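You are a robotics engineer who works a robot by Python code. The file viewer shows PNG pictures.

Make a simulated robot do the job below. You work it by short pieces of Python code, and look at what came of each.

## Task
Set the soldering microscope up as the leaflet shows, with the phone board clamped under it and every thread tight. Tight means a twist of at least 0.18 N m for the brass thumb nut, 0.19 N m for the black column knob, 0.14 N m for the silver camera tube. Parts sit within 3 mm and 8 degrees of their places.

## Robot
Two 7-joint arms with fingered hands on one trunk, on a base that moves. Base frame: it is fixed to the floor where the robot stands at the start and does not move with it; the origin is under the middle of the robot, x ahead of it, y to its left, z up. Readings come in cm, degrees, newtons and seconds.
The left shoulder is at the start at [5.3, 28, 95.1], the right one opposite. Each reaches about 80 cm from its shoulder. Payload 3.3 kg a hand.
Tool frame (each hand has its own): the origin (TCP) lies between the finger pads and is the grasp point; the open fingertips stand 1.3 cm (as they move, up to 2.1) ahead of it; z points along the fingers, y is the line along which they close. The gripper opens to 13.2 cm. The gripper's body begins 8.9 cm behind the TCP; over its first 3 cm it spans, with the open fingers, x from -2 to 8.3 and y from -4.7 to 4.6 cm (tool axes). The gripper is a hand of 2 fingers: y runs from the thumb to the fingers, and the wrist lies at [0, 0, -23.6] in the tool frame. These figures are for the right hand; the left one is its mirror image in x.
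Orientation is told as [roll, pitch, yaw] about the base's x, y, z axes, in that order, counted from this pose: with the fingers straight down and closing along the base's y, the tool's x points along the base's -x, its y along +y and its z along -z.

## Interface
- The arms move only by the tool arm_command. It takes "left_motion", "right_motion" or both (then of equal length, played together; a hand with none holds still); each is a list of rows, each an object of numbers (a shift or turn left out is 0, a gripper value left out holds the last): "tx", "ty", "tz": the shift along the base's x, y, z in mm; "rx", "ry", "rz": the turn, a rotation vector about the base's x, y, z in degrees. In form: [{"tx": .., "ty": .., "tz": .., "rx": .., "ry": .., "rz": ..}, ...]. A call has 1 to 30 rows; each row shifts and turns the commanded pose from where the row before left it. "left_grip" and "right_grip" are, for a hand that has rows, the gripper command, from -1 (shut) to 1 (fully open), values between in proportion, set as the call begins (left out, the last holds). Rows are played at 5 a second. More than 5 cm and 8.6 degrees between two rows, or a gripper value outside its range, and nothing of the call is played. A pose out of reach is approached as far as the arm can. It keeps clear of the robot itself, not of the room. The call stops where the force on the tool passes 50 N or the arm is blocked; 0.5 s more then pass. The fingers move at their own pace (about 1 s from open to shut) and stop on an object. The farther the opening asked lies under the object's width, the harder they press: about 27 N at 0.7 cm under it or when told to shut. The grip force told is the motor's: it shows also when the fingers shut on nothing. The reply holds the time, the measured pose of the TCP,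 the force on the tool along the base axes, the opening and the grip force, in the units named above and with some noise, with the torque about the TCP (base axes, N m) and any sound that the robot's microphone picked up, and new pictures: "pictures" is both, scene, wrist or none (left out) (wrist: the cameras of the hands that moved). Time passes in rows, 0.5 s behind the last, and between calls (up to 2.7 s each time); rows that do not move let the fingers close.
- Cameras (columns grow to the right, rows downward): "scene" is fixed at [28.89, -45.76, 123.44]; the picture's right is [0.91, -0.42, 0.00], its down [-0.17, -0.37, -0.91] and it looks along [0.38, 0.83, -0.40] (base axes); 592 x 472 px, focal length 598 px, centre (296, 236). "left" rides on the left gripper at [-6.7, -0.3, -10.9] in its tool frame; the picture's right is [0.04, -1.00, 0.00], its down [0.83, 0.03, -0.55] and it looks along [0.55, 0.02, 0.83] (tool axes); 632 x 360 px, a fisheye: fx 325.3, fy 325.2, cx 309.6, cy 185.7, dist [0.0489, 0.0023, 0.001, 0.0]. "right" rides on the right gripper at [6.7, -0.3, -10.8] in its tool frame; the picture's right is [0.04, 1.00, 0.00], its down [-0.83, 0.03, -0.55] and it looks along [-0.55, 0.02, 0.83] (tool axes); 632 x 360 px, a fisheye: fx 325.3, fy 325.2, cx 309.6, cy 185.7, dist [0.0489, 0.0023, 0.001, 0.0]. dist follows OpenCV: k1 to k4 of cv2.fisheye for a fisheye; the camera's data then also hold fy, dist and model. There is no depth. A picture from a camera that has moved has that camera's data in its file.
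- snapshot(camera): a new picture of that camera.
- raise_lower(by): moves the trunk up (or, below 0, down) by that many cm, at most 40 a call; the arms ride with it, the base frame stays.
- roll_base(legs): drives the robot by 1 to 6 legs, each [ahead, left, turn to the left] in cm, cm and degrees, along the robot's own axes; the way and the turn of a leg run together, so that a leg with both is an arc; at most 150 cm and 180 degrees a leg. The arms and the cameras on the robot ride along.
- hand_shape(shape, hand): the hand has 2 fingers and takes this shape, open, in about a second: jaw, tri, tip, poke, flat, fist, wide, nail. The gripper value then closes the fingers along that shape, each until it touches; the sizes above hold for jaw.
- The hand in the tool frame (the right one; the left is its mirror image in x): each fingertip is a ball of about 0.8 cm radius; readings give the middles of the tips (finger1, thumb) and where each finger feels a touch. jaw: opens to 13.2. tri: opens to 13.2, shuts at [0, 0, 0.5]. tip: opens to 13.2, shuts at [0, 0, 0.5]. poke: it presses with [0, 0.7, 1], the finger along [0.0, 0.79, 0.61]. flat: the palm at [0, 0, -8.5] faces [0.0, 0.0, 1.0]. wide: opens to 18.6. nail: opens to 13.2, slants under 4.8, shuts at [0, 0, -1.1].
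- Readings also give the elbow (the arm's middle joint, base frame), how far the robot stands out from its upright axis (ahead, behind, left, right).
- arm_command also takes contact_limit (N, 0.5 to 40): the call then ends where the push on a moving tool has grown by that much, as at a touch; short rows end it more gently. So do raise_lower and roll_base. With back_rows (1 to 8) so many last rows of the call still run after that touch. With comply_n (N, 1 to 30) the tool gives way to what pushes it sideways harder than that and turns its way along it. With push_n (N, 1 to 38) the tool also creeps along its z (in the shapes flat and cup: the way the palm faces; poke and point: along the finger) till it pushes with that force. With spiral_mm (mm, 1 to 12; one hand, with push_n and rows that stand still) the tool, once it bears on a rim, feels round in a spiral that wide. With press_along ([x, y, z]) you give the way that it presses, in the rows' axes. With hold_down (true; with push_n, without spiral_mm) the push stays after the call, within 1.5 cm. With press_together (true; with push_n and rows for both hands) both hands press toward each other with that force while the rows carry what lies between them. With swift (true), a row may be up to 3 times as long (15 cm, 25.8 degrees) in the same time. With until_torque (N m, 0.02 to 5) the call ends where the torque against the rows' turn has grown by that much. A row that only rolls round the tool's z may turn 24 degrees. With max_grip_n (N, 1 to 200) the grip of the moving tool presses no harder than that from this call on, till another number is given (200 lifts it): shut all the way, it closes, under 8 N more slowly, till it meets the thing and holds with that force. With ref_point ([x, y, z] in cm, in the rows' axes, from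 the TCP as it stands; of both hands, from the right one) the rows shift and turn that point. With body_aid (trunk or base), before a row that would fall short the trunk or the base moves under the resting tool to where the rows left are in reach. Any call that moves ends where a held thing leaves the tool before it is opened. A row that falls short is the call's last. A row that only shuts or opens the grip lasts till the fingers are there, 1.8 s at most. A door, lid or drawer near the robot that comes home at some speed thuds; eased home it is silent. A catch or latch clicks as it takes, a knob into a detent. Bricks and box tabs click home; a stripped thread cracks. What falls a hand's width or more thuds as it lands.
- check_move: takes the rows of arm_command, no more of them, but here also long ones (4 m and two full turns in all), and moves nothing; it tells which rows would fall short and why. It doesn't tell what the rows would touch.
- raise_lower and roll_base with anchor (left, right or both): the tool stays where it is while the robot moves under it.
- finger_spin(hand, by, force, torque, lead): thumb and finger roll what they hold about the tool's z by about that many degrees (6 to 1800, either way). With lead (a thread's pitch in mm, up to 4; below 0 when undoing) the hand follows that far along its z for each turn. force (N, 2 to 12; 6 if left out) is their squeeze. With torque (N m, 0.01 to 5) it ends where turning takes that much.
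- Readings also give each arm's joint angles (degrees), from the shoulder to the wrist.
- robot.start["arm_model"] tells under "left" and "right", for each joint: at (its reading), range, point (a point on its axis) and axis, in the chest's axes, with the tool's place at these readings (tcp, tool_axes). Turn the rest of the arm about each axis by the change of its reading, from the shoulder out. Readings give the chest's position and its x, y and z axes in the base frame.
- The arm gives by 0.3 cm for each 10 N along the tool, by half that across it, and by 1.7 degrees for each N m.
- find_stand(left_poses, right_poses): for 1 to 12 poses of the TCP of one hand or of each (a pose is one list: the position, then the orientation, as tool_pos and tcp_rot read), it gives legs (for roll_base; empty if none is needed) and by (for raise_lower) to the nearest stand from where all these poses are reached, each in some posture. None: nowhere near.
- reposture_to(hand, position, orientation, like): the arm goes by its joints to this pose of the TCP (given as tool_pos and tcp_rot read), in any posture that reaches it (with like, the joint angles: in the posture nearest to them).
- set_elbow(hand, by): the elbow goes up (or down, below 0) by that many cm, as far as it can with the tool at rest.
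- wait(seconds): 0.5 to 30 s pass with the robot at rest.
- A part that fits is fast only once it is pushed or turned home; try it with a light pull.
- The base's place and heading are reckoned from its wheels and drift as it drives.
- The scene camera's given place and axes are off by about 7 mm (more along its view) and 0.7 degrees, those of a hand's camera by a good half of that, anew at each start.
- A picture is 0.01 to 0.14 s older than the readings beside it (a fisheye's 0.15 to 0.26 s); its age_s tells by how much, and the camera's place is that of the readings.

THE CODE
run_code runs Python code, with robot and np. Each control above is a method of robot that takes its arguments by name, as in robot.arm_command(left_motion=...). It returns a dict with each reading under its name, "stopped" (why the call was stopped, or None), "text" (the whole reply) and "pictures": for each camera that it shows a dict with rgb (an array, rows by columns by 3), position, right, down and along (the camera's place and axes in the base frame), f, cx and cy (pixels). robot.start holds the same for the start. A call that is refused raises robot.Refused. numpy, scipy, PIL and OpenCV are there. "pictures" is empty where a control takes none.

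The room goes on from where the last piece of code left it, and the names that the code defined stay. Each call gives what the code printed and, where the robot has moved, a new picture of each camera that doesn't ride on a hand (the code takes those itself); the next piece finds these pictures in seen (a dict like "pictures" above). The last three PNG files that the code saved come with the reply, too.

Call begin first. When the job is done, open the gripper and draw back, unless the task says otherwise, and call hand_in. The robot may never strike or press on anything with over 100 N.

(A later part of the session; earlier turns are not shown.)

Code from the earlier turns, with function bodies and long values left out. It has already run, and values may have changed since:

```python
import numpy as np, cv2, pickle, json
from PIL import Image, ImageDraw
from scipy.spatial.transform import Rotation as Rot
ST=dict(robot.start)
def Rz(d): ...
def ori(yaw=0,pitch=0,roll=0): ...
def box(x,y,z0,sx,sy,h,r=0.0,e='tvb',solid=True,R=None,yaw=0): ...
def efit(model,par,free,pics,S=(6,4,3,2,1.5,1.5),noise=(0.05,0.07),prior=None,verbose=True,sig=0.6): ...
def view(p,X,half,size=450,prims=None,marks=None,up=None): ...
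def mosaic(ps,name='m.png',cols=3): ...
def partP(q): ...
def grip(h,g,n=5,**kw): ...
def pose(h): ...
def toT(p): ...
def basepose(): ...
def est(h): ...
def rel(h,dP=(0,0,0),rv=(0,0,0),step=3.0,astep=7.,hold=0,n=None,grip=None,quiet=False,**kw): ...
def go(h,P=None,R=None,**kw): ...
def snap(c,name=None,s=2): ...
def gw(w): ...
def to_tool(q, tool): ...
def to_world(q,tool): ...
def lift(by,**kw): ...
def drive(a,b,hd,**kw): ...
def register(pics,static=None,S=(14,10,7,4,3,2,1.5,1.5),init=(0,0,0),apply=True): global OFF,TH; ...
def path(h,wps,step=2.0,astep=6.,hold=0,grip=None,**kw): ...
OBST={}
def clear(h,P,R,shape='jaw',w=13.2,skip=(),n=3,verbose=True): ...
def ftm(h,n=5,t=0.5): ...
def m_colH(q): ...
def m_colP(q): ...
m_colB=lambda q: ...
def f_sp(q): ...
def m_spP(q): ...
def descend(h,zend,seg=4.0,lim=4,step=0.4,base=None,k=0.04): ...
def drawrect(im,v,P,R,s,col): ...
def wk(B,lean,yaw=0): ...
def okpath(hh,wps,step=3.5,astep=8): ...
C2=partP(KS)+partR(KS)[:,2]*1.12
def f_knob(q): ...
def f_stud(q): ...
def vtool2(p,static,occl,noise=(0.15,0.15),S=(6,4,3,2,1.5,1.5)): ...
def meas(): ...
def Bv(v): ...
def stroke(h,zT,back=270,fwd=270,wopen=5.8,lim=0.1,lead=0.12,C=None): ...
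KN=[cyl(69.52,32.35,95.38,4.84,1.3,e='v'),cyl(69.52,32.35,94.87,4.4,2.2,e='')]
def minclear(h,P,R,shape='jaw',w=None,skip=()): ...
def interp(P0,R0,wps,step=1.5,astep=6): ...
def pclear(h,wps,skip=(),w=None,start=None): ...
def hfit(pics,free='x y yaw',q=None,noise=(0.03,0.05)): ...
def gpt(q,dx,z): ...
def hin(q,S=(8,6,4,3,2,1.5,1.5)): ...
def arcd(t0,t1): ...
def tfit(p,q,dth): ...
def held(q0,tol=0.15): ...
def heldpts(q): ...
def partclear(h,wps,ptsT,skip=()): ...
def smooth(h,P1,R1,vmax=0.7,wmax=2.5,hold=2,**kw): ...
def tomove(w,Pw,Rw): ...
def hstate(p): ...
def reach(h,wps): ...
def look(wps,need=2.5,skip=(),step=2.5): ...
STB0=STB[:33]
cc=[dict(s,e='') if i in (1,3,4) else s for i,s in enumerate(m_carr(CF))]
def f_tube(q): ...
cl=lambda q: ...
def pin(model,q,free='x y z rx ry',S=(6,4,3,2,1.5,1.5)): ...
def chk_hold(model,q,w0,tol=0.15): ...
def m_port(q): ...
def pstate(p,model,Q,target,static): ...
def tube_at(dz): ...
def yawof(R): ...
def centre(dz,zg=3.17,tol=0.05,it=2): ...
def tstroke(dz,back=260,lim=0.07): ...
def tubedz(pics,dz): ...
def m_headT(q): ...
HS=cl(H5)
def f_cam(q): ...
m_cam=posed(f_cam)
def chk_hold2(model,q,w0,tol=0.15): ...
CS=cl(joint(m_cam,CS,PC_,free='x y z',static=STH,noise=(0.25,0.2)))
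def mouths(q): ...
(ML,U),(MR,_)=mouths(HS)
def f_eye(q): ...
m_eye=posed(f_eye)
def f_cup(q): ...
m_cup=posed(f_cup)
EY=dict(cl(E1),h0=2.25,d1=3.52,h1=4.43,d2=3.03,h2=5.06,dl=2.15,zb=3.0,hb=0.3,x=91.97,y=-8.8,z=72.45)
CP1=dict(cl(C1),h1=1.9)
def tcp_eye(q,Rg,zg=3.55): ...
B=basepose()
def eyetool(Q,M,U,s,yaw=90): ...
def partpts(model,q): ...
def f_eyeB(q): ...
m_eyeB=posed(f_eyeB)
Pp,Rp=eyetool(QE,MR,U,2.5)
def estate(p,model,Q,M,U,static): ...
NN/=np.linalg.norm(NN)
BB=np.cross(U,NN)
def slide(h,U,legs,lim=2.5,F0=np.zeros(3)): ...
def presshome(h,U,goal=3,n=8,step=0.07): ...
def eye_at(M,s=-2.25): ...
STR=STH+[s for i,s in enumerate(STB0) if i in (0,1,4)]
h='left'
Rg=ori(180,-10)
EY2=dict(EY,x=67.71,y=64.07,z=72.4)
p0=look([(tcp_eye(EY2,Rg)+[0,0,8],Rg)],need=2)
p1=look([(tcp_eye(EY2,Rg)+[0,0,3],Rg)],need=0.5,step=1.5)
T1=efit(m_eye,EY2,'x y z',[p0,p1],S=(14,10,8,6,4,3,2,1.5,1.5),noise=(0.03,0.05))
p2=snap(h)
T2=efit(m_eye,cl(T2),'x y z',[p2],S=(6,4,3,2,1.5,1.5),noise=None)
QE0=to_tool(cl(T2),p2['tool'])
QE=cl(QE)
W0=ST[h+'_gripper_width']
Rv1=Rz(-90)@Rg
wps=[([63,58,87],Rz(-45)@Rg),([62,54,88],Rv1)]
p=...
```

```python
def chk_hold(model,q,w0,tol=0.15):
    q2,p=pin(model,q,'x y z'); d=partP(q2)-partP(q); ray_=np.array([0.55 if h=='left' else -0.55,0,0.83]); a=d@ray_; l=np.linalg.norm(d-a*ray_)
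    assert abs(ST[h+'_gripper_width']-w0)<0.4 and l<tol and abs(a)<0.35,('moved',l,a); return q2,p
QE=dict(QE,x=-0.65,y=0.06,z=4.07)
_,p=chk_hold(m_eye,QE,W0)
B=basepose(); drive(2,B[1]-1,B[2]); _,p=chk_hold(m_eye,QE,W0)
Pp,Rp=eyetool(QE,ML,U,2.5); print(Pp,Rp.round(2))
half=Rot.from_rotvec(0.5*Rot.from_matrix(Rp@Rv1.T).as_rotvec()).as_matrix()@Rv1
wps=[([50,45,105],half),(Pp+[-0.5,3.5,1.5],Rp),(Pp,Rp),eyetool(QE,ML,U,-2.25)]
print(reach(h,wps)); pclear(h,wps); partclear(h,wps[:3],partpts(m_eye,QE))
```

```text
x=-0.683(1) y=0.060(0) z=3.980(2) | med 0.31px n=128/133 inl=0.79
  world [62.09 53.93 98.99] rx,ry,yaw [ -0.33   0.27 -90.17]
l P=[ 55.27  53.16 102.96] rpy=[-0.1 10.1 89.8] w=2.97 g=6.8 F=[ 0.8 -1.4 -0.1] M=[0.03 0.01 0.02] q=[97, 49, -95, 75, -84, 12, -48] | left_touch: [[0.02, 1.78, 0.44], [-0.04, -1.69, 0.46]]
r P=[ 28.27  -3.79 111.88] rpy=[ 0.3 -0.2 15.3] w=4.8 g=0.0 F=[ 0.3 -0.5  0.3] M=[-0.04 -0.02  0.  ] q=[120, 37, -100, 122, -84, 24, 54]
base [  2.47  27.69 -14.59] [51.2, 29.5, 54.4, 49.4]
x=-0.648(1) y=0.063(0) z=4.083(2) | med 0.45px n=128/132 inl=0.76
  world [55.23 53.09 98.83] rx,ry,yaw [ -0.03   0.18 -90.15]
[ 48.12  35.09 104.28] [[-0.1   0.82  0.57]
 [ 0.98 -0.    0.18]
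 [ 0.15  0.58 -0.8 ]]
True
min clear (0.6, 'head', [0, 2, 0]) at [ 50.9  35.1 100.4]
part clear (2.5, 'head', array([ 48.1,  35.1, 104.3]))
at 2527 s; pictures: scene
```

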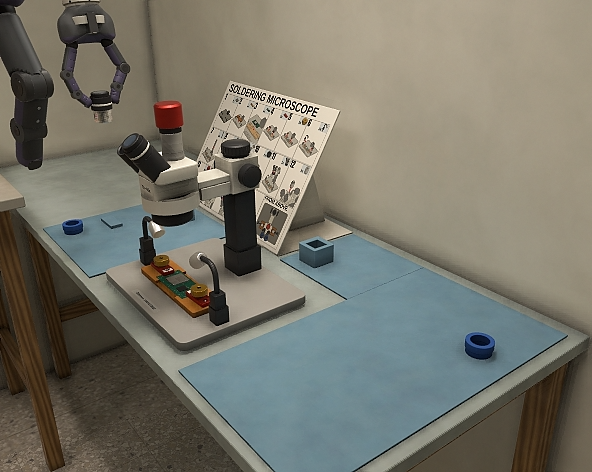

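```python
PS=[]
for P_,R_ in wps[:2]:
    smooth(h,P_,R_,vmax=1.0,wmax=2.5); _,p=chk_hold(m_eye,QE,W0); PS.append(p)
q,st_=register(PS,static=STR,S=(18,14,10,7,4,3,2,1.5,1.5))
Q3,p=pin(m_eyeB,QE,'x y z'); Q5,_=pin(m_eyeB,QE); QE=cl(Q3)
Pp,Rp=eyetool(QE,ML,U,2.5)
smooth(h,Pp,Rp,vmax=0.6,hold=3)
Q5,p=pin(m_eyeB,QE); Q3,_=pin(m_eyeB,QE,'x y z')
w,pp=estate(p,m_eyeB,cl(Q5),ML,U,STR); w,pp=estate(p,m_eyeB,cl(Q3),ML,U,STR)
mosaic([view(pp,ML+U*2,6,900,prims=STR+m_eyeB(w))],'k1.png')
```

```text
l P=[ 50.   45.1 105. ] rpy=[16.8 -7.8  3.2] w=2.97 g=7.2 F=[-0.2  0.1 -0.6] M=[-0.03  0.01  0.05] q=[118, 16, -127, 96, -76, 16, -89] | left_touch: [[0.05, 1.82, 0.53], [-0.04, -1.7, 0.48]]
x=-0.613(1) y=0.054(0) z=4.157(2) | med 0.37px n=120/129 inl=0.81
  world [ 51.08  46.36 101.17] rx,ry,yaw [  18.76  -16.55 -174.36]
l P=[ 47.44  38.54 105.89] rpy=[ 35.5   8.6 -84.1] w=2.99 g=7.0 F=[-0.   0.1 -0.9] M=[-0.01  0.01 -0.01] q=[124, -1, -129, 124, -72, -10, -135] | left_touch: [[0.07, 1.77, 0.5], [0.05, -1.65, 0.51]]
x=-0.615(1) y=0.042(1) z=4.151(3) | med 0.40px n=108/129 inl=0.73
  world [ 49.99  38.7  102.44] rx,ry,yaw [  0.42 -35.43  90.18]
x=-0.019(4) y=0.227(4) z=-0.052(2) yaw=-0.189(8) | med 0.35px n=481/614 inl=0.75
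TH 13.698377055707287 OFF [-0.45  0.15  0.  ] base [  2.53  27.29 -14.4 ]
x=-0.616(1) y=0.042(0) z=4.150(2) | med 0.40px n=128/151 inl=0.70
  world [ 49.9   38.43 102.48] rx,ry,yaw [  0.56 -35.32  90.35]
x=-0.593(2) y=0.028(1) z=3.972(3) rx=0.312(18) ry=-1.346(26) | med 0.30px n=132/154 inl=0.79
  world [ 49.79  38.41 102.63] rx,ry,yaw [  2.21 -34.99  91.3 ]
l P=[ 48.1   34.9  104.36] rpy=[ 35.9   8.3 -83.9] w=2.99 g=7.2 F=[-0.  -0.3 -0.6] M=[-0.01 -0.01 -0.02] q=[121, -7, -130, 116, -71, -9, -136] | left_touch: [[0.06, 1.77, 0.46], [-0.03, -1.68, 0.48]]
x=-0.603(1) y=0.030(1) z=3.961(3) rx=0.279(16) ry=-1.257(22) | med 0.28px n=132/154 inl=0.83
  world [ 50.45  35.08 101.11] rx,ry,yaw [  1.9  -35.34  91.17]
x=-0.611(1) y=0.044(1) z=4.151(3) | med 0.46px n=133/151 inl=0.70
  world [ 50.58  35.08 100.97] rx,ry,yaw [  0.35 -35.66  90.31]
 | med 0.44px n=332/380 inl=0.66
vis-read [-0.06 -0.03  0.15] | along 2.85  n 0.07  b -0.20 | tilt n 0.2 b -1.4
 | med 0.44px n=332/380 inl=0.66
vis-read [-0.06 -0.03  0.15] | along 2.66  n 0.09  b -0.18 | tilt n -0.1 b -0.2
at 2542 s; pictures: scene, k1.png
```

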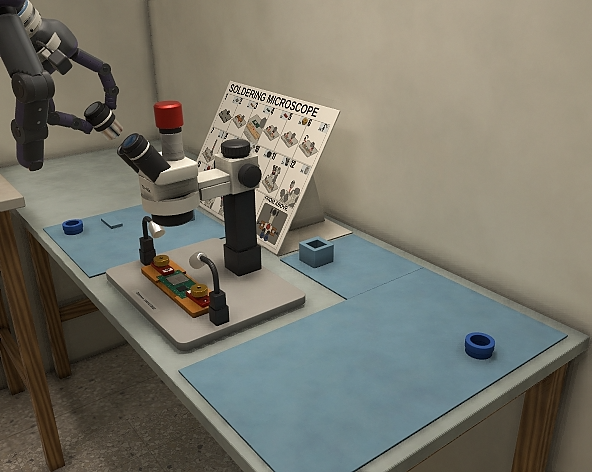

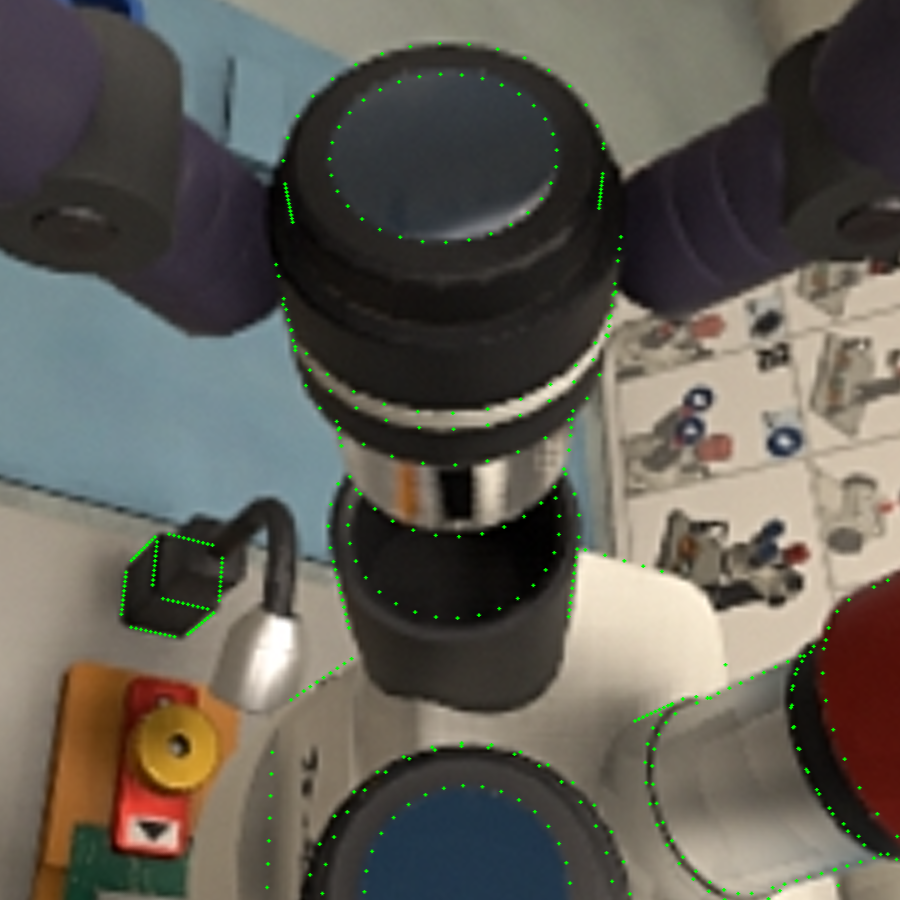

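```python
Pf,Rf=eyetool(QE,ML,U,-2.25)
for w_ in (3.0,4.8): clear(h,Pf,Rf,'jaw',w_,skip=('head',))
print(reach(h,[(Pf,Rf)]))
QE=dict(cl(Q3),x=-0.63,y=0.04,z=4.08)
w,pp=estate(p,m_eyeB,QE,ML,U,STR); d=partP(w)-ML
rel(h,-(d-U*0.5),step=0.3,hold=3)
Q5,p=pin(m_eyeB,QE); w,pp=estate(p,m_eyeB,QE,ML,U,STR); d=partP(w)-ML
mosaic([view(pp,ML+U*1,4,700,prims=STR+m_eyeB(w))],'k1.png')
sc=snap('scene'); Image.fromarray(sc['rgb'][90:190,95:195]).resize((900,900),Image.BICUBIC).save('k0.png')
```

```text
clear [ 50.9  35.1 100.5] [(2.4, 'red', [0, 4, -1]), (3.6, 'eyeR', [0, 2, 0]), (7.6, 'carrier', [0, -2, 0])]
clear [ 50.9  35.1 100.5] [(1.8, 'red', [0, 5, -1]), (4.0, 'eyeR', [0, 3, 0]), (7.5, 'carrier', [0, -3, 0])]
True
 | med 0.44px n=332/380 inl=0.66
vis-read [-0.06 -0.03  0.15] | along 2.72  n 0.08  b -0.21 | tilt n -0.1 b -0.2
l P=[ 49.29  35.18 102.42] rpy=[ 35.9   8.3 -83.8] w=2.99 g=6.9 F=[-0.3  0.  -0.6] M=[0.01 0.01 0.01] q=[118, -6, -132, 112, -69, -12, -139] | left_touch: [[-0.03, 1.83, 0.46], [-0.07, -1.69, 0.49]]
x=-0.610(2) y=0.020(1) z=4.122(3) rx=0.369(21) ry=-0.215(28) | med 0.49px n=133/151 inl=0.69
  world [51.75 35.3  99.12] rx,ry,yaw [  0.61 -35.34  90.5 ]
 | med 0.44px n=332/392 inl=0.65
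vis-read [ 0.03 -0.02  0.16] | along 0.50  n 0.06  b 0.07 | tilt n -0.0 b -0.2
at 2545 s; pictures: scene, k1.png, k0.png
```

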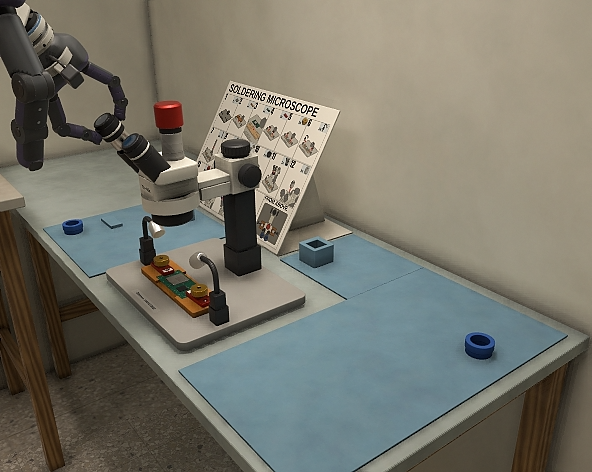

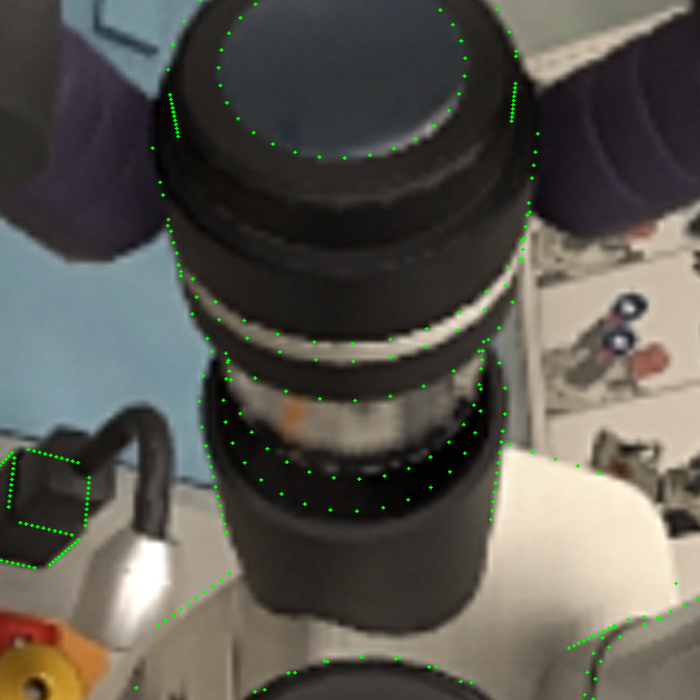

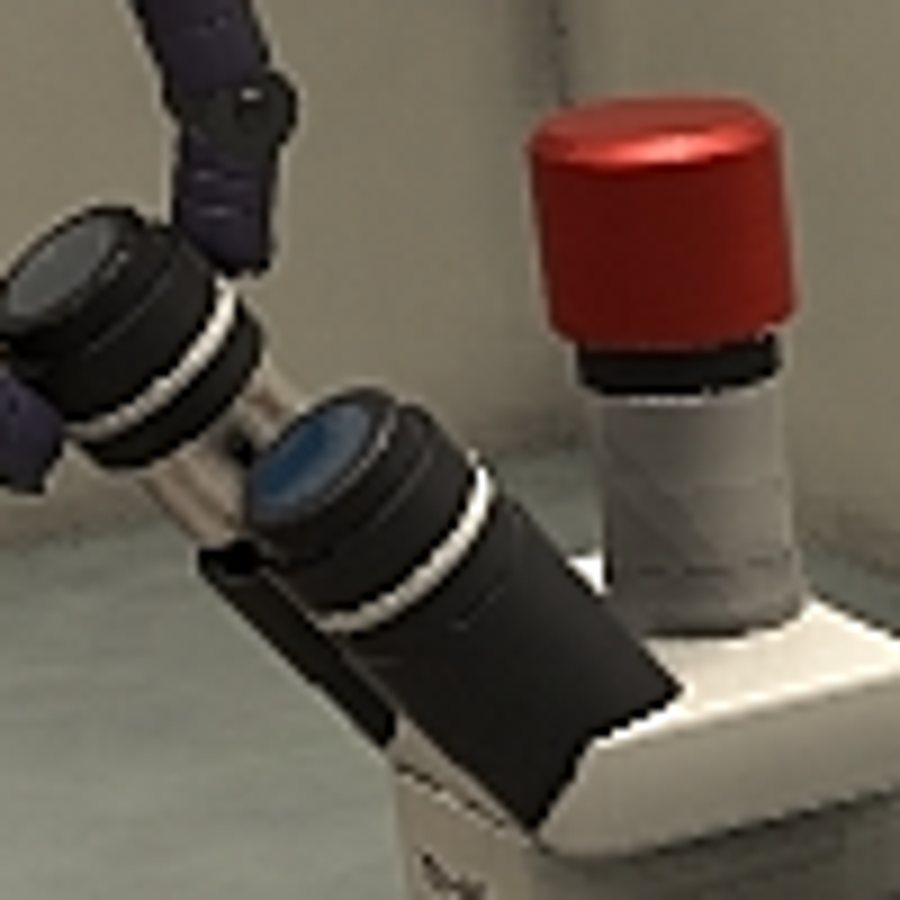

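```python
rel(h,-NN*0.06-BB*0.09-U*0.1,n=1,hold=2)
st=slide(h,U,[0.9,0.9,1.1])
p=snap(h); w,pp=estate(p,m_eye,QE,ML,U,STR)
if (partP(w)-ML)@U<-1.9: print(presshome(h,U))
p=snap(h); w,pp=estate(p,m_eye,QE,ML,U,STR)
mosaic([view(pp,ML+U*1,4,700)],'k1.png')
sc=snap('scene'); Image.fromarray(sc['rgb'][90:190,95:195]).resize((900,900),Image.BICUBIC).save('k0.png')
```

```text
l P=[ 49.37  35.08 102.39] rpy=[ 35.9   8.3 -83.8] w=2.99 g=7.0 F=[ 0.6 -0.  -0.3] M=[ 0.02 -0.01 -0.03] q=[117, -7, -132, 112, -69, -12, -139] | left_touch: [[0.04, 1.81, 0.48], [0.05, -1.74, 0.53]]
[ 49.95  35.06 101.85] Faxial -0.7 side [-0.2 -0.4 -0.2] 
[ 50.34  35.22 101.05] Faxial 0.7 side [ 1.6 -1.1  1.1] stop
 | med 0.50px n=342/399 inl=0.65
vis-read [-0.04 -0.    0.03] | along -1.35  n -0.05  b 0.05 | tilt n -0.1 b -0.2
 | med 0.48px n=339/399 inl=0.65
vis-read [-0.04 -0.    0.03] | along -1.35  n -0.06  b 0.05 | tilt n -0.1 b -0.2
at 2553 s; pictures: scene, k1.png, k0.png
```

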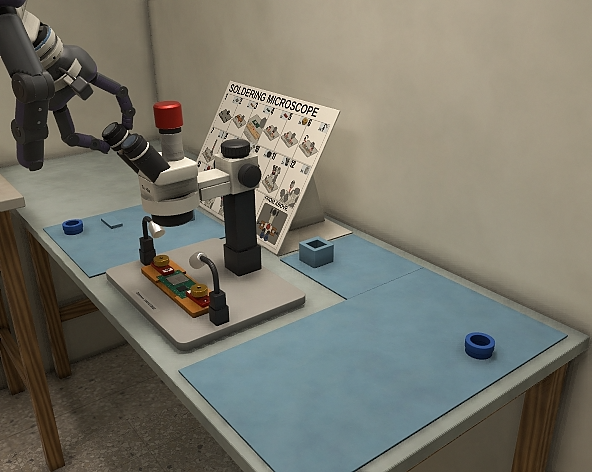

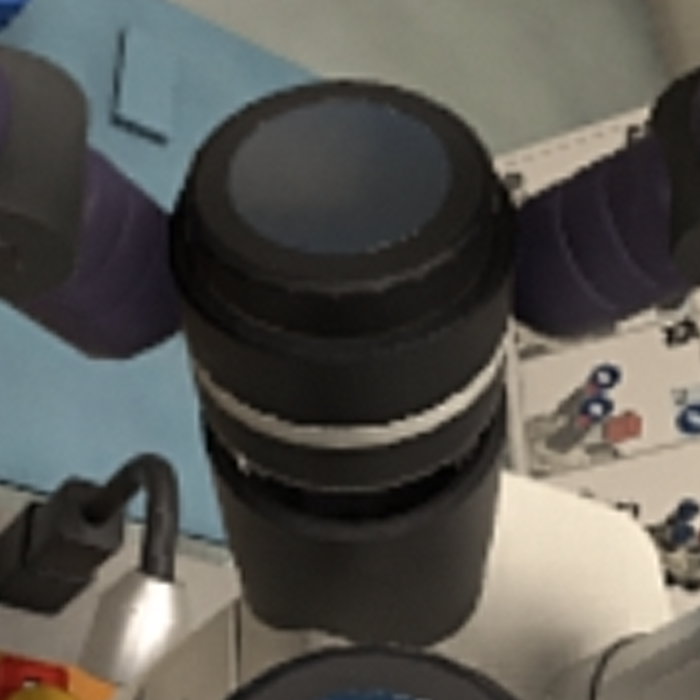

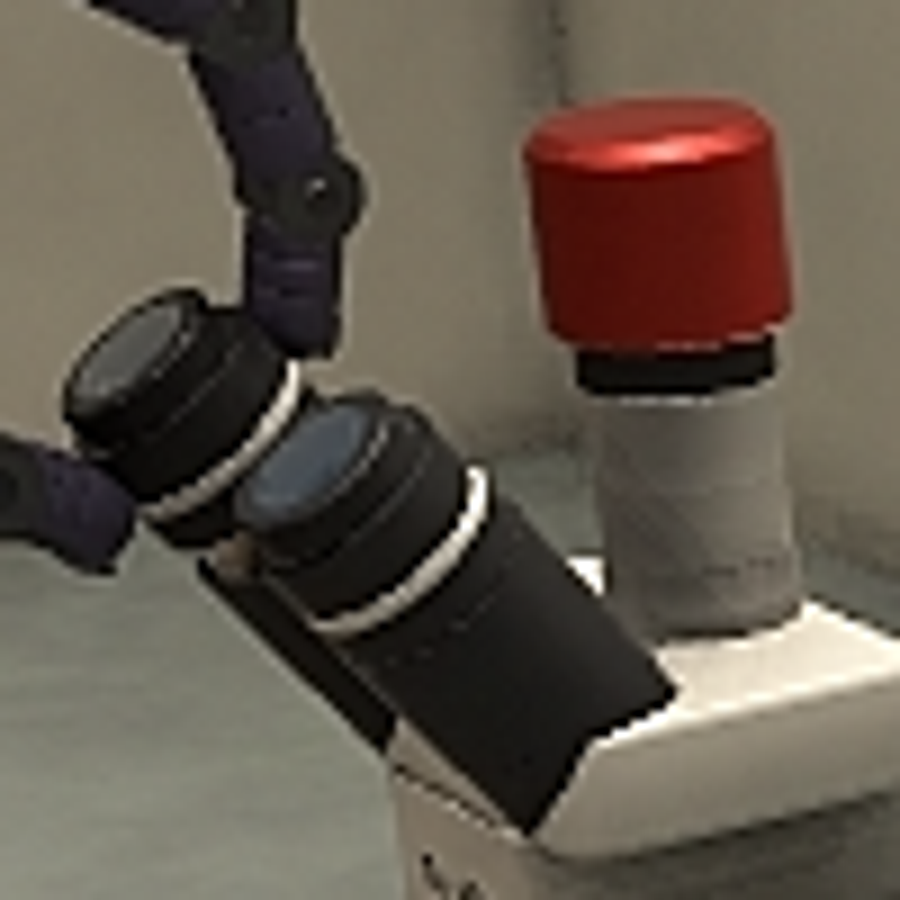

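```python
def relieve(h,U,F0=np.zeros(3),n=4,tol=0.8):
    for i in range(n):
        F,M,_=ftm(h,2); F=F-F0; Fs=F-U*(F@U); print('  side',Fs.round(1),'ax %.1f'%(F@U))
        if np.linalg.norm(Fs)<tol: return
        rel(h,np.clip(Fs*0.045,-0.08,0.08),n=1,hold=1,quiet=True)
relieve(h,U)
st=slide(h,U,[0.4,0.4])
relieve(h,U)
print(presshome(h,U))
p=snap(h); w,pp=estate(p,m_eye,QE,ML,U,STR)
mosaic([view(pp,ML+U*1,4,700)],'k1.png')
sc=snap('scene'); Image.fromarray(sc['rgb'][90:190,95:195]).resize((900,900),Image.BICUBIC).save('k0.png')
```

```text
side [ 0.3 -0.4  0.2] ax -0.4
[ 50.59  35.19 100.78] Faxial -0.4 side [ 0.2 -0.5  0.1] 
[ 50.77  35.15 100.44] Faxial 1.3 side [-0.6 -0.3 -0.5] 
  side [-0.8 -0.8 -0.6] ax 1.1
  side [ 0.1 -0.2  0.1] ax -0.0
[ 50.72  35.14 100.43] Faxial -0.1 side [ 0.4 -0.1  0.3]
[ 50.76  35.14 100.44] Faxial 1.4 side [-0.8 -0.3 -0.6]
[ 50.77  35.14 100.4 ] Faxial 3.5 side [-0.4  0.1 -0.3]
True
 | med 0.40px n=352/427 inl=0.67
vis-read [-0.05 -0.13  0.17] | along -2.15  n 0.01  b -0.10 | tilt n -0.1 b -0.3
at 2565 s; pictures: scene, k1.png, k0.png
```

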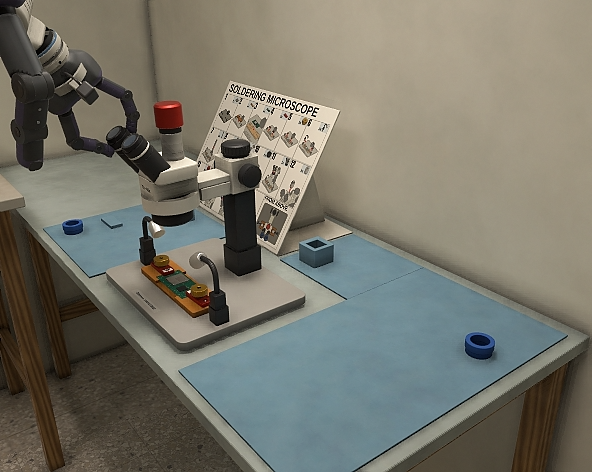

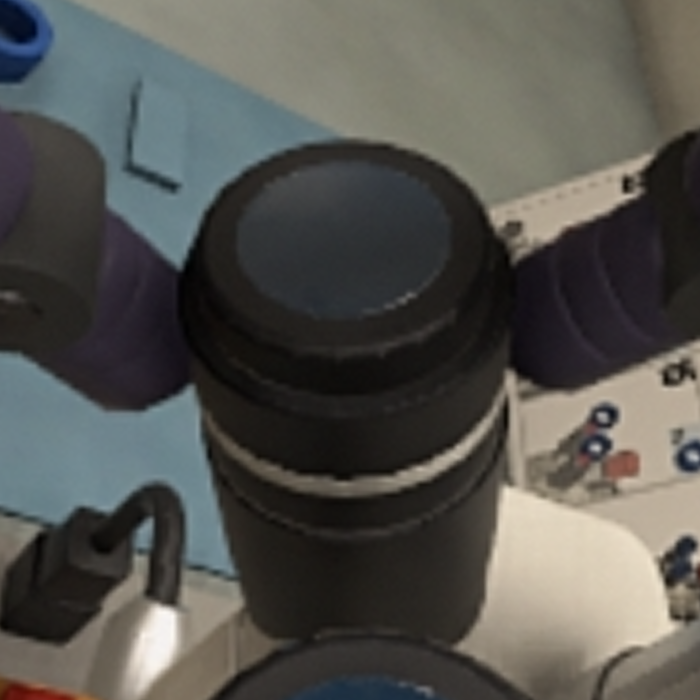

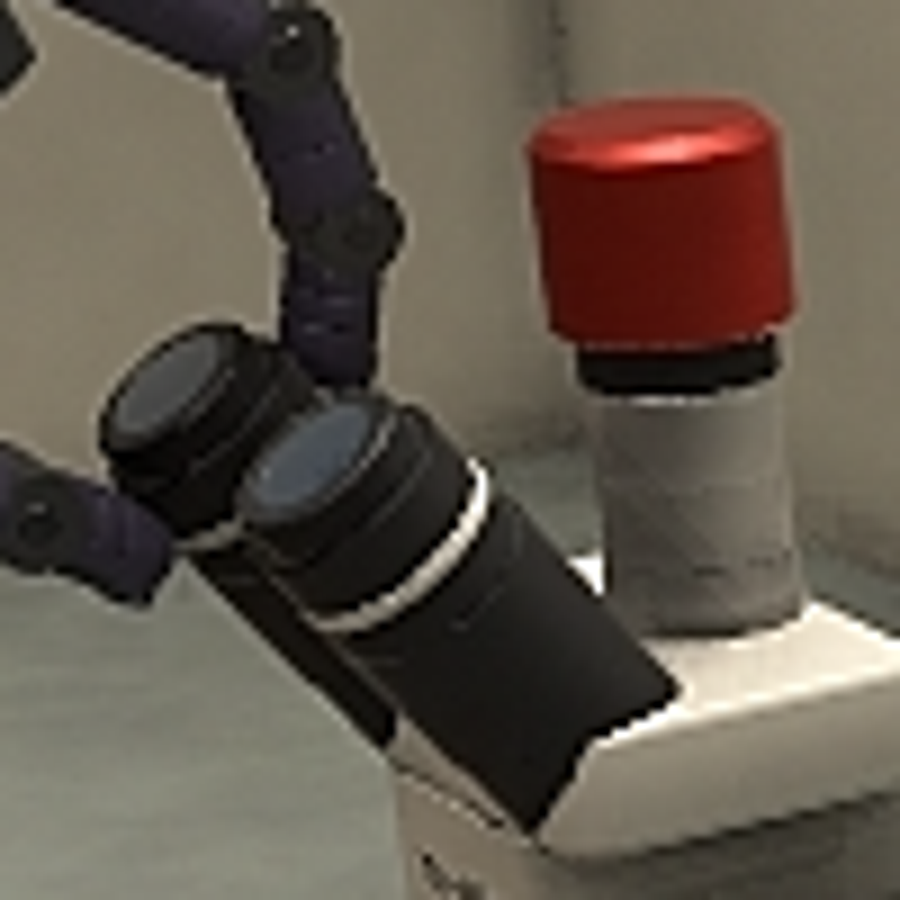

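```python
rel(h,U*0.08,n=1)
grip(h,gw(4.8),5)
EL=eye_at(ML); OBST['eyeL']=m_eye(EL)
P,R=est(h); wps=[(P+U*5,R)]; pclear(h,wps)
path(h,wps,step=0.6,hold=2,contact_limit=3)
PE=[snap(h)]
PE.append(look([([48,40,107],R)],need=2))
PE.append(look([([50,45,107],half)]))
PE.append(look([([52,43,107],ori(90))]))
PE.append(look([([52,47,101],ori(90,0,-30))]))
def m_eyes(q):
    out=[]
    for k,M in (('L',ML),('R',MR)):
        out+=m_eye(eye_at(M+NN*q['n'+k]+BB*q['b'+k],q['s'+k]))
    return out
ST_=cc+KN+m_headT(HS)+m_cam(CS)
EE=efit(lambda q:ST_+m_eyes(q),dict(nL=0,bL=0,sL=-2.25,nR=0,bR=0,sR=-2.25),'nL bL sL nR bR sR',PE,S=(8,6,4,3,2,1.5,1.5),noise=(0.25,0.25))
mosaic([view(p,[52,32.35,100],6,450,prims=ST_+m_eyes(EE)) for p in EE['_pics']],'k1.png')
```

```text
l P=[ 50.75  35.16 100.42] rpy=[ 35.8   8.3 -83.8] w=2.95 g=6.8 F=[-0.8 -0.2  1.6] M=[-0.03 -0.    0.01] q=[114, -6, -135, 107, -67, -14, -143] | left_touch: [[0.05, 1.74, 0.53], [0.0, -1.71, 0.49]]
l P=[ 50.77  35.21 100.38] rpy=[ 35.8   8.3 -83.7] w=4.78 g=0.0 F=[-0.4 -0.3  0.1] M=[0.04 0.   0.04] q=[114, -6, -135, 107, -67, -14, -142]
min clear (0.5, 'eyeL', [0, 3, 0]) at [ 50.   35.1 101.4]
l P=[ 47.99  35.04 104.38] rpy=[ 35.8   8.3 -83.7] w=4.78 g=0.0 F=[-0.  -0.2 -0.3] M=[0.02 0.04 0.  ] q=[120, -6, -129, 116, -71, -9, -136]
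min clear (3.5, 'eyeL', [0, -3, 0]) at [ 48.   36.3 105.1]
l P=[ 48.02  39.9  106.66] rpy=[ 35.8   8.3 -83.8] w=4.78 g=0.1 F=[-0.1  0.1  0.2] M=[-0.04 -0.01 -0.01] q=[126, 3, -130, 127, -72, -11, -136]
min clear (5.0, 'eyeL', [0, -4, -1]) at [ 49.5  43.6 106.9]
l P=[ 50.02  45.25 107.2 ] rpy=[17.3 -7.8  3. ] w=4.78 g=0.0 F=[0.1 0.  0.1] M=[ 0.02 -0.    0.  ] q=[123, 14, -132, 97, -73, 21, -89]
min clear (5.6, 'eyeL', [0, -5, -1]) at [ 50.2  45.  107.1]
l P=[ 51.98  42.95 107.1 ] rpy=[ 0.2 -0.2 89.9] w=4.78 g=0.0 F=[ 0.2 -0.4  0. ] M=[-0.01  0.03  0.02] q=[116, 27, -120, 87, -74, 24, -19]
min clear (7.5, 'eyeL', [0, 3, 0]) at [ 52.   43.6 106.1]
l P=[ 51.92  46.89 101.03] rpy=[-0.2 30.  89.8] w=4.78 g=0.0 F=[-0.1 -0.1 -0.2] M=[ 0.01 -0.02 -0.02] q=[103, 58, -117, 93, -49, 24, -35]
nL=0.008(1) bL=-0.012(1) sL=-2.193(1) nR=-0.024(1) bR=0.023(1) sR=-2.187(1) | med 0.40px n=1775/1915 inl=0.75
at 2581 s; pictures: scene, k1.png
```

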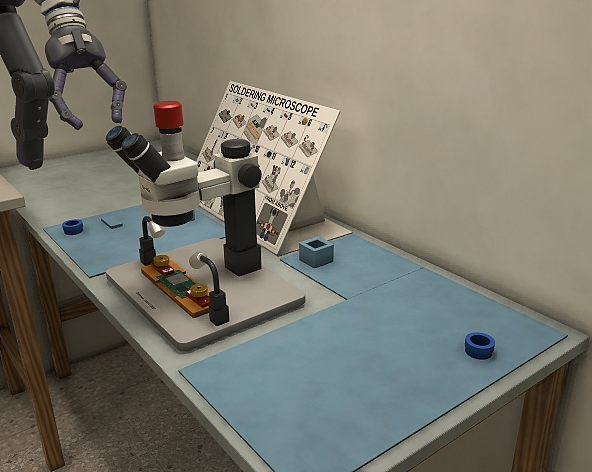

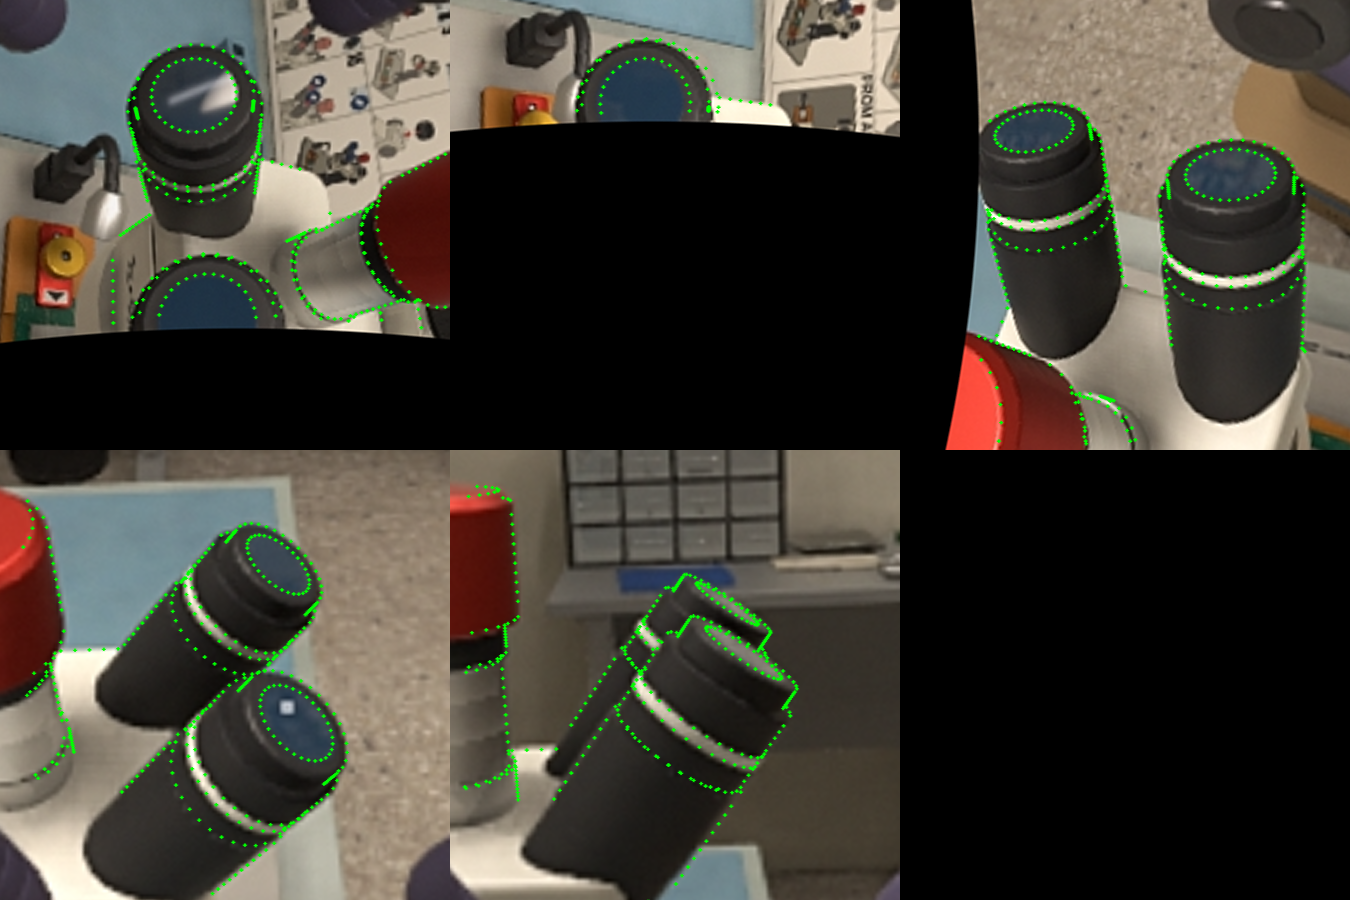

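```python
EL=eye_at(ML,-2.19); ER=eye_at(MR,-2.19); OBST['eyeL']=m_eye(EL); OBST['eyeR']=m_eye(ER)
STH=ST_+m_eye(EL)+m_eye(ER); STR=STH+[s for i,s in enumerate(STB0) if i in (0,1,4)]
CP2=dict(CP1,x=51.65,y=71.5,z=72.4); OBST['cup2']=m_cup(CP2)
OBST['sidetable']=[box(19,112.5,0,50.6,70,80)]; OBST['rest']=[box(59.9,70.5,72.4,3.2,6,0.6)]
look([([53,58,103],ori(90))])
lift(-15)
PT=[look([([51.7,70,80],ori(90))])]
PT.append(look([([51.7,71,80],ori(20))]))
PT.append(look([([51.7,70,80],ori(90)),([51.7,76,78],ori(90,0,-30))],need=2))
PT.append(look([([51.7,71,80],ori(90))]))
C2=efit(m_cup,CP2,'x y',PT,S=(14,10,8,6,4,3),noise=(0.05,0.1))
C2=efit(m_cup,C2,'x y d0 d1 h1 di',PT,S=(4,3,2,1.5,1.5),noise=(0.08,0.1))
mosaic([view(p,[C2['x'],C2['y'],73.3],3.2,400,prims=m_cup(C2)) for p in C2['_pics']],'k0.png')
```

```text
min clear (10.4, 'eyeL', [0, 3, 0]) at [ 52.1  48.3 101.3]
l P=[ 53.02  57.95 103.03] rpy=[-0.2 -0.1 90.1] w=4.78 g=0.1 F=[0. 0. 0.] M=[ 0.02 -0.03 -0.02] q=[117, 48, -129, 88, -72, 18, -38]
l P=[53.02 57.94 88.05] rpy=[-0.2  0.  90.1] w=4.78 g=0.0 F=[-0.7 -0.1 -0.2] M=[ 0.01  0.04 -0.03] q=[108, 52, -110, 87, -84, 10, -42]
r P=[28.29 -4.   96.92] rpy=[ 0.3 -0.2 15.5] w=4.8 g=0.1 F=[-0.4 -0.9 -0.1] M=[-0.01  0.03  0.01] q=[122, 37, -100, 124, -84, 24, 56]
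chest [  3.49  27.23 115.85] [-44.0, 32.1]
min clear (4.5, 'cup2', [0, 3, 0]) at [51.7 70.  80. ]
l P=[51.67 70.05 80.17] rpy=[ 0.2  0.  90.1] w=4.78 g=0.0 F=[ 0.2  0.1 -0. ] M=[-0.01  0.03  0.03] q=[104, 64, -124, 78, -69, 10, -61]
min clear (4.4, 'cup2', [0, 3, 0]) at [51.7 70.5 80. ]
l P=[51.72 71.12 79.89] rpy=[ 0.1 -0.1 19.8] w=4.78 g=0.0 F=[ 0.3  0.1 -0.6] M=[ 0.   -0.02 -0.01] q=[103, 64, -124, 77, -68, 10, -133]
min clear (1.4, 'sidetable', [0, 5, -3]) at [51.7 76.  78. ]
Traceback (most recent call last):
  File "code365", line 9, in <module>
    PT.append(look([([51.7,70,80],ori(90)),([51.7,76,78],ori(90,0,-30))],need=2))
              ~~~~^^^^^^^^^^^^^^^^^^^^^^^^^^^^^^^^^^^^^^^^^^^^^^^^^^^^^^^^^^^^^^
  File "code310", line 7, in look
    assert pclear(h,wps,skip=skip)>=need,'too near'
           ^^^^^^^^^^^^^^^^^^^^^^^^^^^^^
AssertionError: too near
at 2590 s; pictures: scene
```

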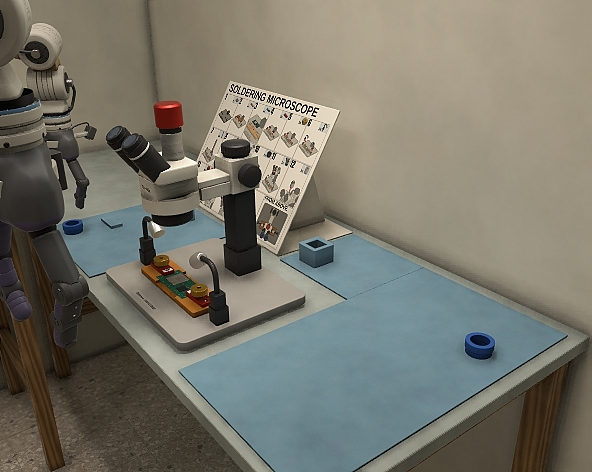

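```python
PT.append(look([([52.5,72,80],ori(60)),([55,74,78],ori(60,12,-22))],need=2.5))
PT.append(look([([51.7,71,80],ori(90))]))
C2=efit(m_cup,CP2,'x y',PT,S=(14,10,8,6,4,3),noise=(0.05,0.1))
C2=efit(m_cup,C2,'x y d0 d1 h1 di',PT,S=(4,3,2,1.5,1.5),noise=(0.08,0.1))
mosaic([view(p,[C2['x'],C2['y'],73.3],3.2,400,prims=m_cup(C2)) for p in C2['_pics']],'k0.png')
```

```text
left hand would fall short: row 9, 10 (row 9: joint 3 at its end (1 is at the shoulder); short by 0.6 cm and 4
Traceback (most recent call last):
  File "code366", line 1, in <module>
    PT.append(look([([52.5,72,80],ori(60)),([55,74,78],ori(60,12,-22))],need=2.5))
              ~~~~^^^^^^^^^^^^^^^^^^^^^^^^^^^^^^^^^^^^^^^^^^^^^^^^^^^^^^^^^^^^^^^
  File "code310", line 6, in look
    assert reach(h,wps),'not reachable'
           ~~~~~^^^^^^^
AssertionError: not reachable
at 2590 s; pictures: scene
```

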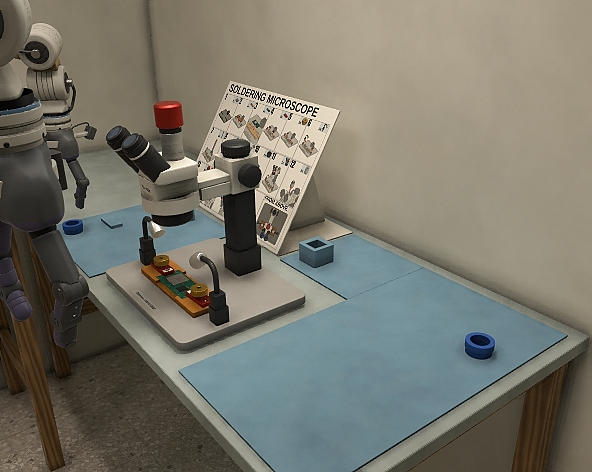

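```python
PT.append(look([([51.7,71,80],ori(90)),([49,68,80],ori(170)),([47,67,78.5],ori(200,-25))],need=2.5))
PT.append(look([([49,68,80],ori(170)),([51.7,71,80],ori(90))]))
C2=efit(m_cup,CP2,'x y',PT,S=(14,10,8,6,4,3),noise=(0.05,0.1))
C2=efit(m_cup,C2,'x y d0 d1 h1 di',PT,S=(4,3,2,1.5,1.5),noise=(0.08,0.1))
mosaic([view(p,[C2['x'],C2['y'],73.3],3.2,400,prims=m_cup(C2)) for p in C2['_pics']],'k0.png')
```

```text
min clear (3.8, 'cup2', [0, -3, 0]) at [47.9 67.4 79.1]
l P=[47.05 67.17 78.46] rpy=[   9.    23.4 -158. ] w=4.78 g=0.0 F=[ 0.3 -0.4 -0.2] M=[-0.01  0.01  0.01] q=[82, 90, -107, 121, -46, -29, 55]
min clear (3.8, 'cup2', [0, -3, 0]) at [47.6 67.3 78.9]
l P=[51.87 70.94 80.17] rpy=[ 0.2  0.3 90.1] w=4.78 g=0.1 F=[ 0.1  0.1 -0.1] M=[ 0.    0.01 -0.04] q=[99, 65, -115, 75, -73, 8, -65]
x=51.514(3) y=71.013(3) | med 0.35px n=337/337 inl=0.77
x=51.532(4) y=71.029(4) d0=3.802(3) d1=4.075(1) h1=1.962(3) di=2.805(1) | med 0.25px n=343/343 inl=0.90
at 2603 s; pictures: scene, k0.png
```

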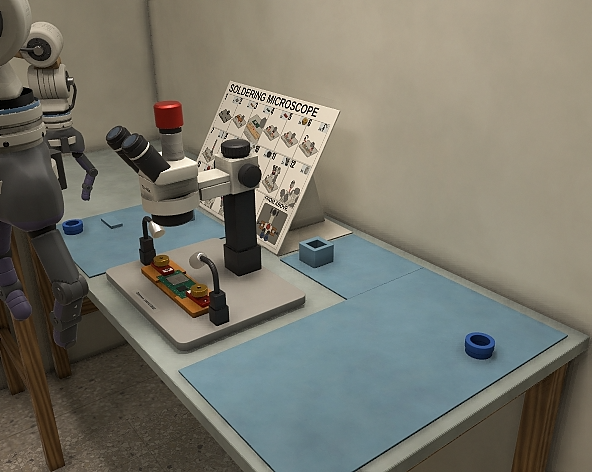

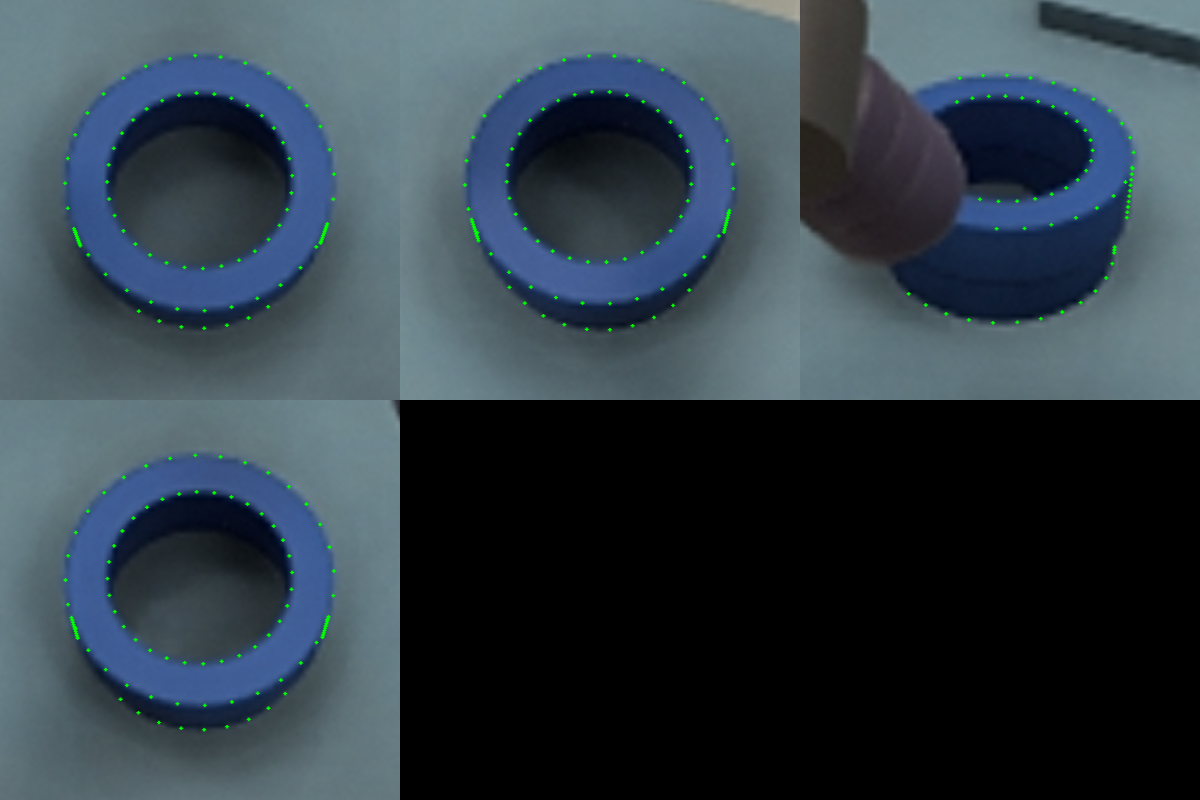

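```python
CP2=dict(cl(C2),h1=1.95,d1=4.08,di=2.79,d0=3.78,h0=0.78); OBST['cup2']=m_cup(CP2)
grip(h,gw(5.6),4)
def tcp_cup(q): return partP(q)+[0,0,1.35+0.48]
p1=look([(tcp_cup(CP2)+[0,0,2.5],ori(90))],need=0.5,step=1.5)
T1=efit(m_cup,CP2,'x y z',[p1],S=(8,6,4,3,2,1.5,1.5),noise=None)
assert pclear(h,[(tcp_cup(dict(T1,z=72.45)),ori(90))])>0.2
go(h,tcp_cup(dict(T1,z=72.45)),ori(90),step=0.4,hold=3,contact_limit=3)
p2=snap(h); T2=efit(m_cup,cl(T1),'x y z',[p2],S=(6,4,3,2,1.5,1.5),noise=None)
print('want',tcp_cup(T2),'is',p2['tool'][0],pose(h)[0])
mosaic([view(p2,partP(T2)+[0,0,1],4,700,prims=m_cup(T2))],'k1.png')
```

```text
l P=[51.87 70.93 80.16] rpy=[ 0.2  0.2 90.1] w=5.56 g=0.0 F=[ 0.1 -0.1 -0. ] M=[0.03 0.01 0.02] q=[99, 65, -115, 75, -73, 8, -65]
min clear (1.6, 'cup2', [0, 4, 0]) at [51.5 71.  76.7]
l P=[51.43 71.09 76.74] rpy=[ 0.  -0.2 89.7] w=5.56 g=0.0 F=[-0.1  0.4 -0.2] M=[ 0.03 -0.01  0.02] q=[94, 65, -115, 74, -67, 6, -65]
x=51.600(1) y=70.941(1) z=72.554(3) | med 0.15px n=95/95 inl=0.92
min clear (0.5, 'mat', [0, 4, 0]) at [51.6 70.9 74.3]
l P=[51.69 71.02 74.18] rpy=[-0.3  0.1 90.3] w=5.56 g=0.1 F=[-0.1 -0.3 -0. ] M=[ 0.01 -0.    0.02] q=[89, 63, -115, 71, -62, 7, -65]
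x=51.557(0) y=71.098(1) z=72.414(2) | med 0.18px n=95/95 inl=0.89
want [51.56 71.1  74.24] is [51.67 71.   74.19] [51.69 71.02 74.18]
at 2608 s; pictures: scene, k1.png
```

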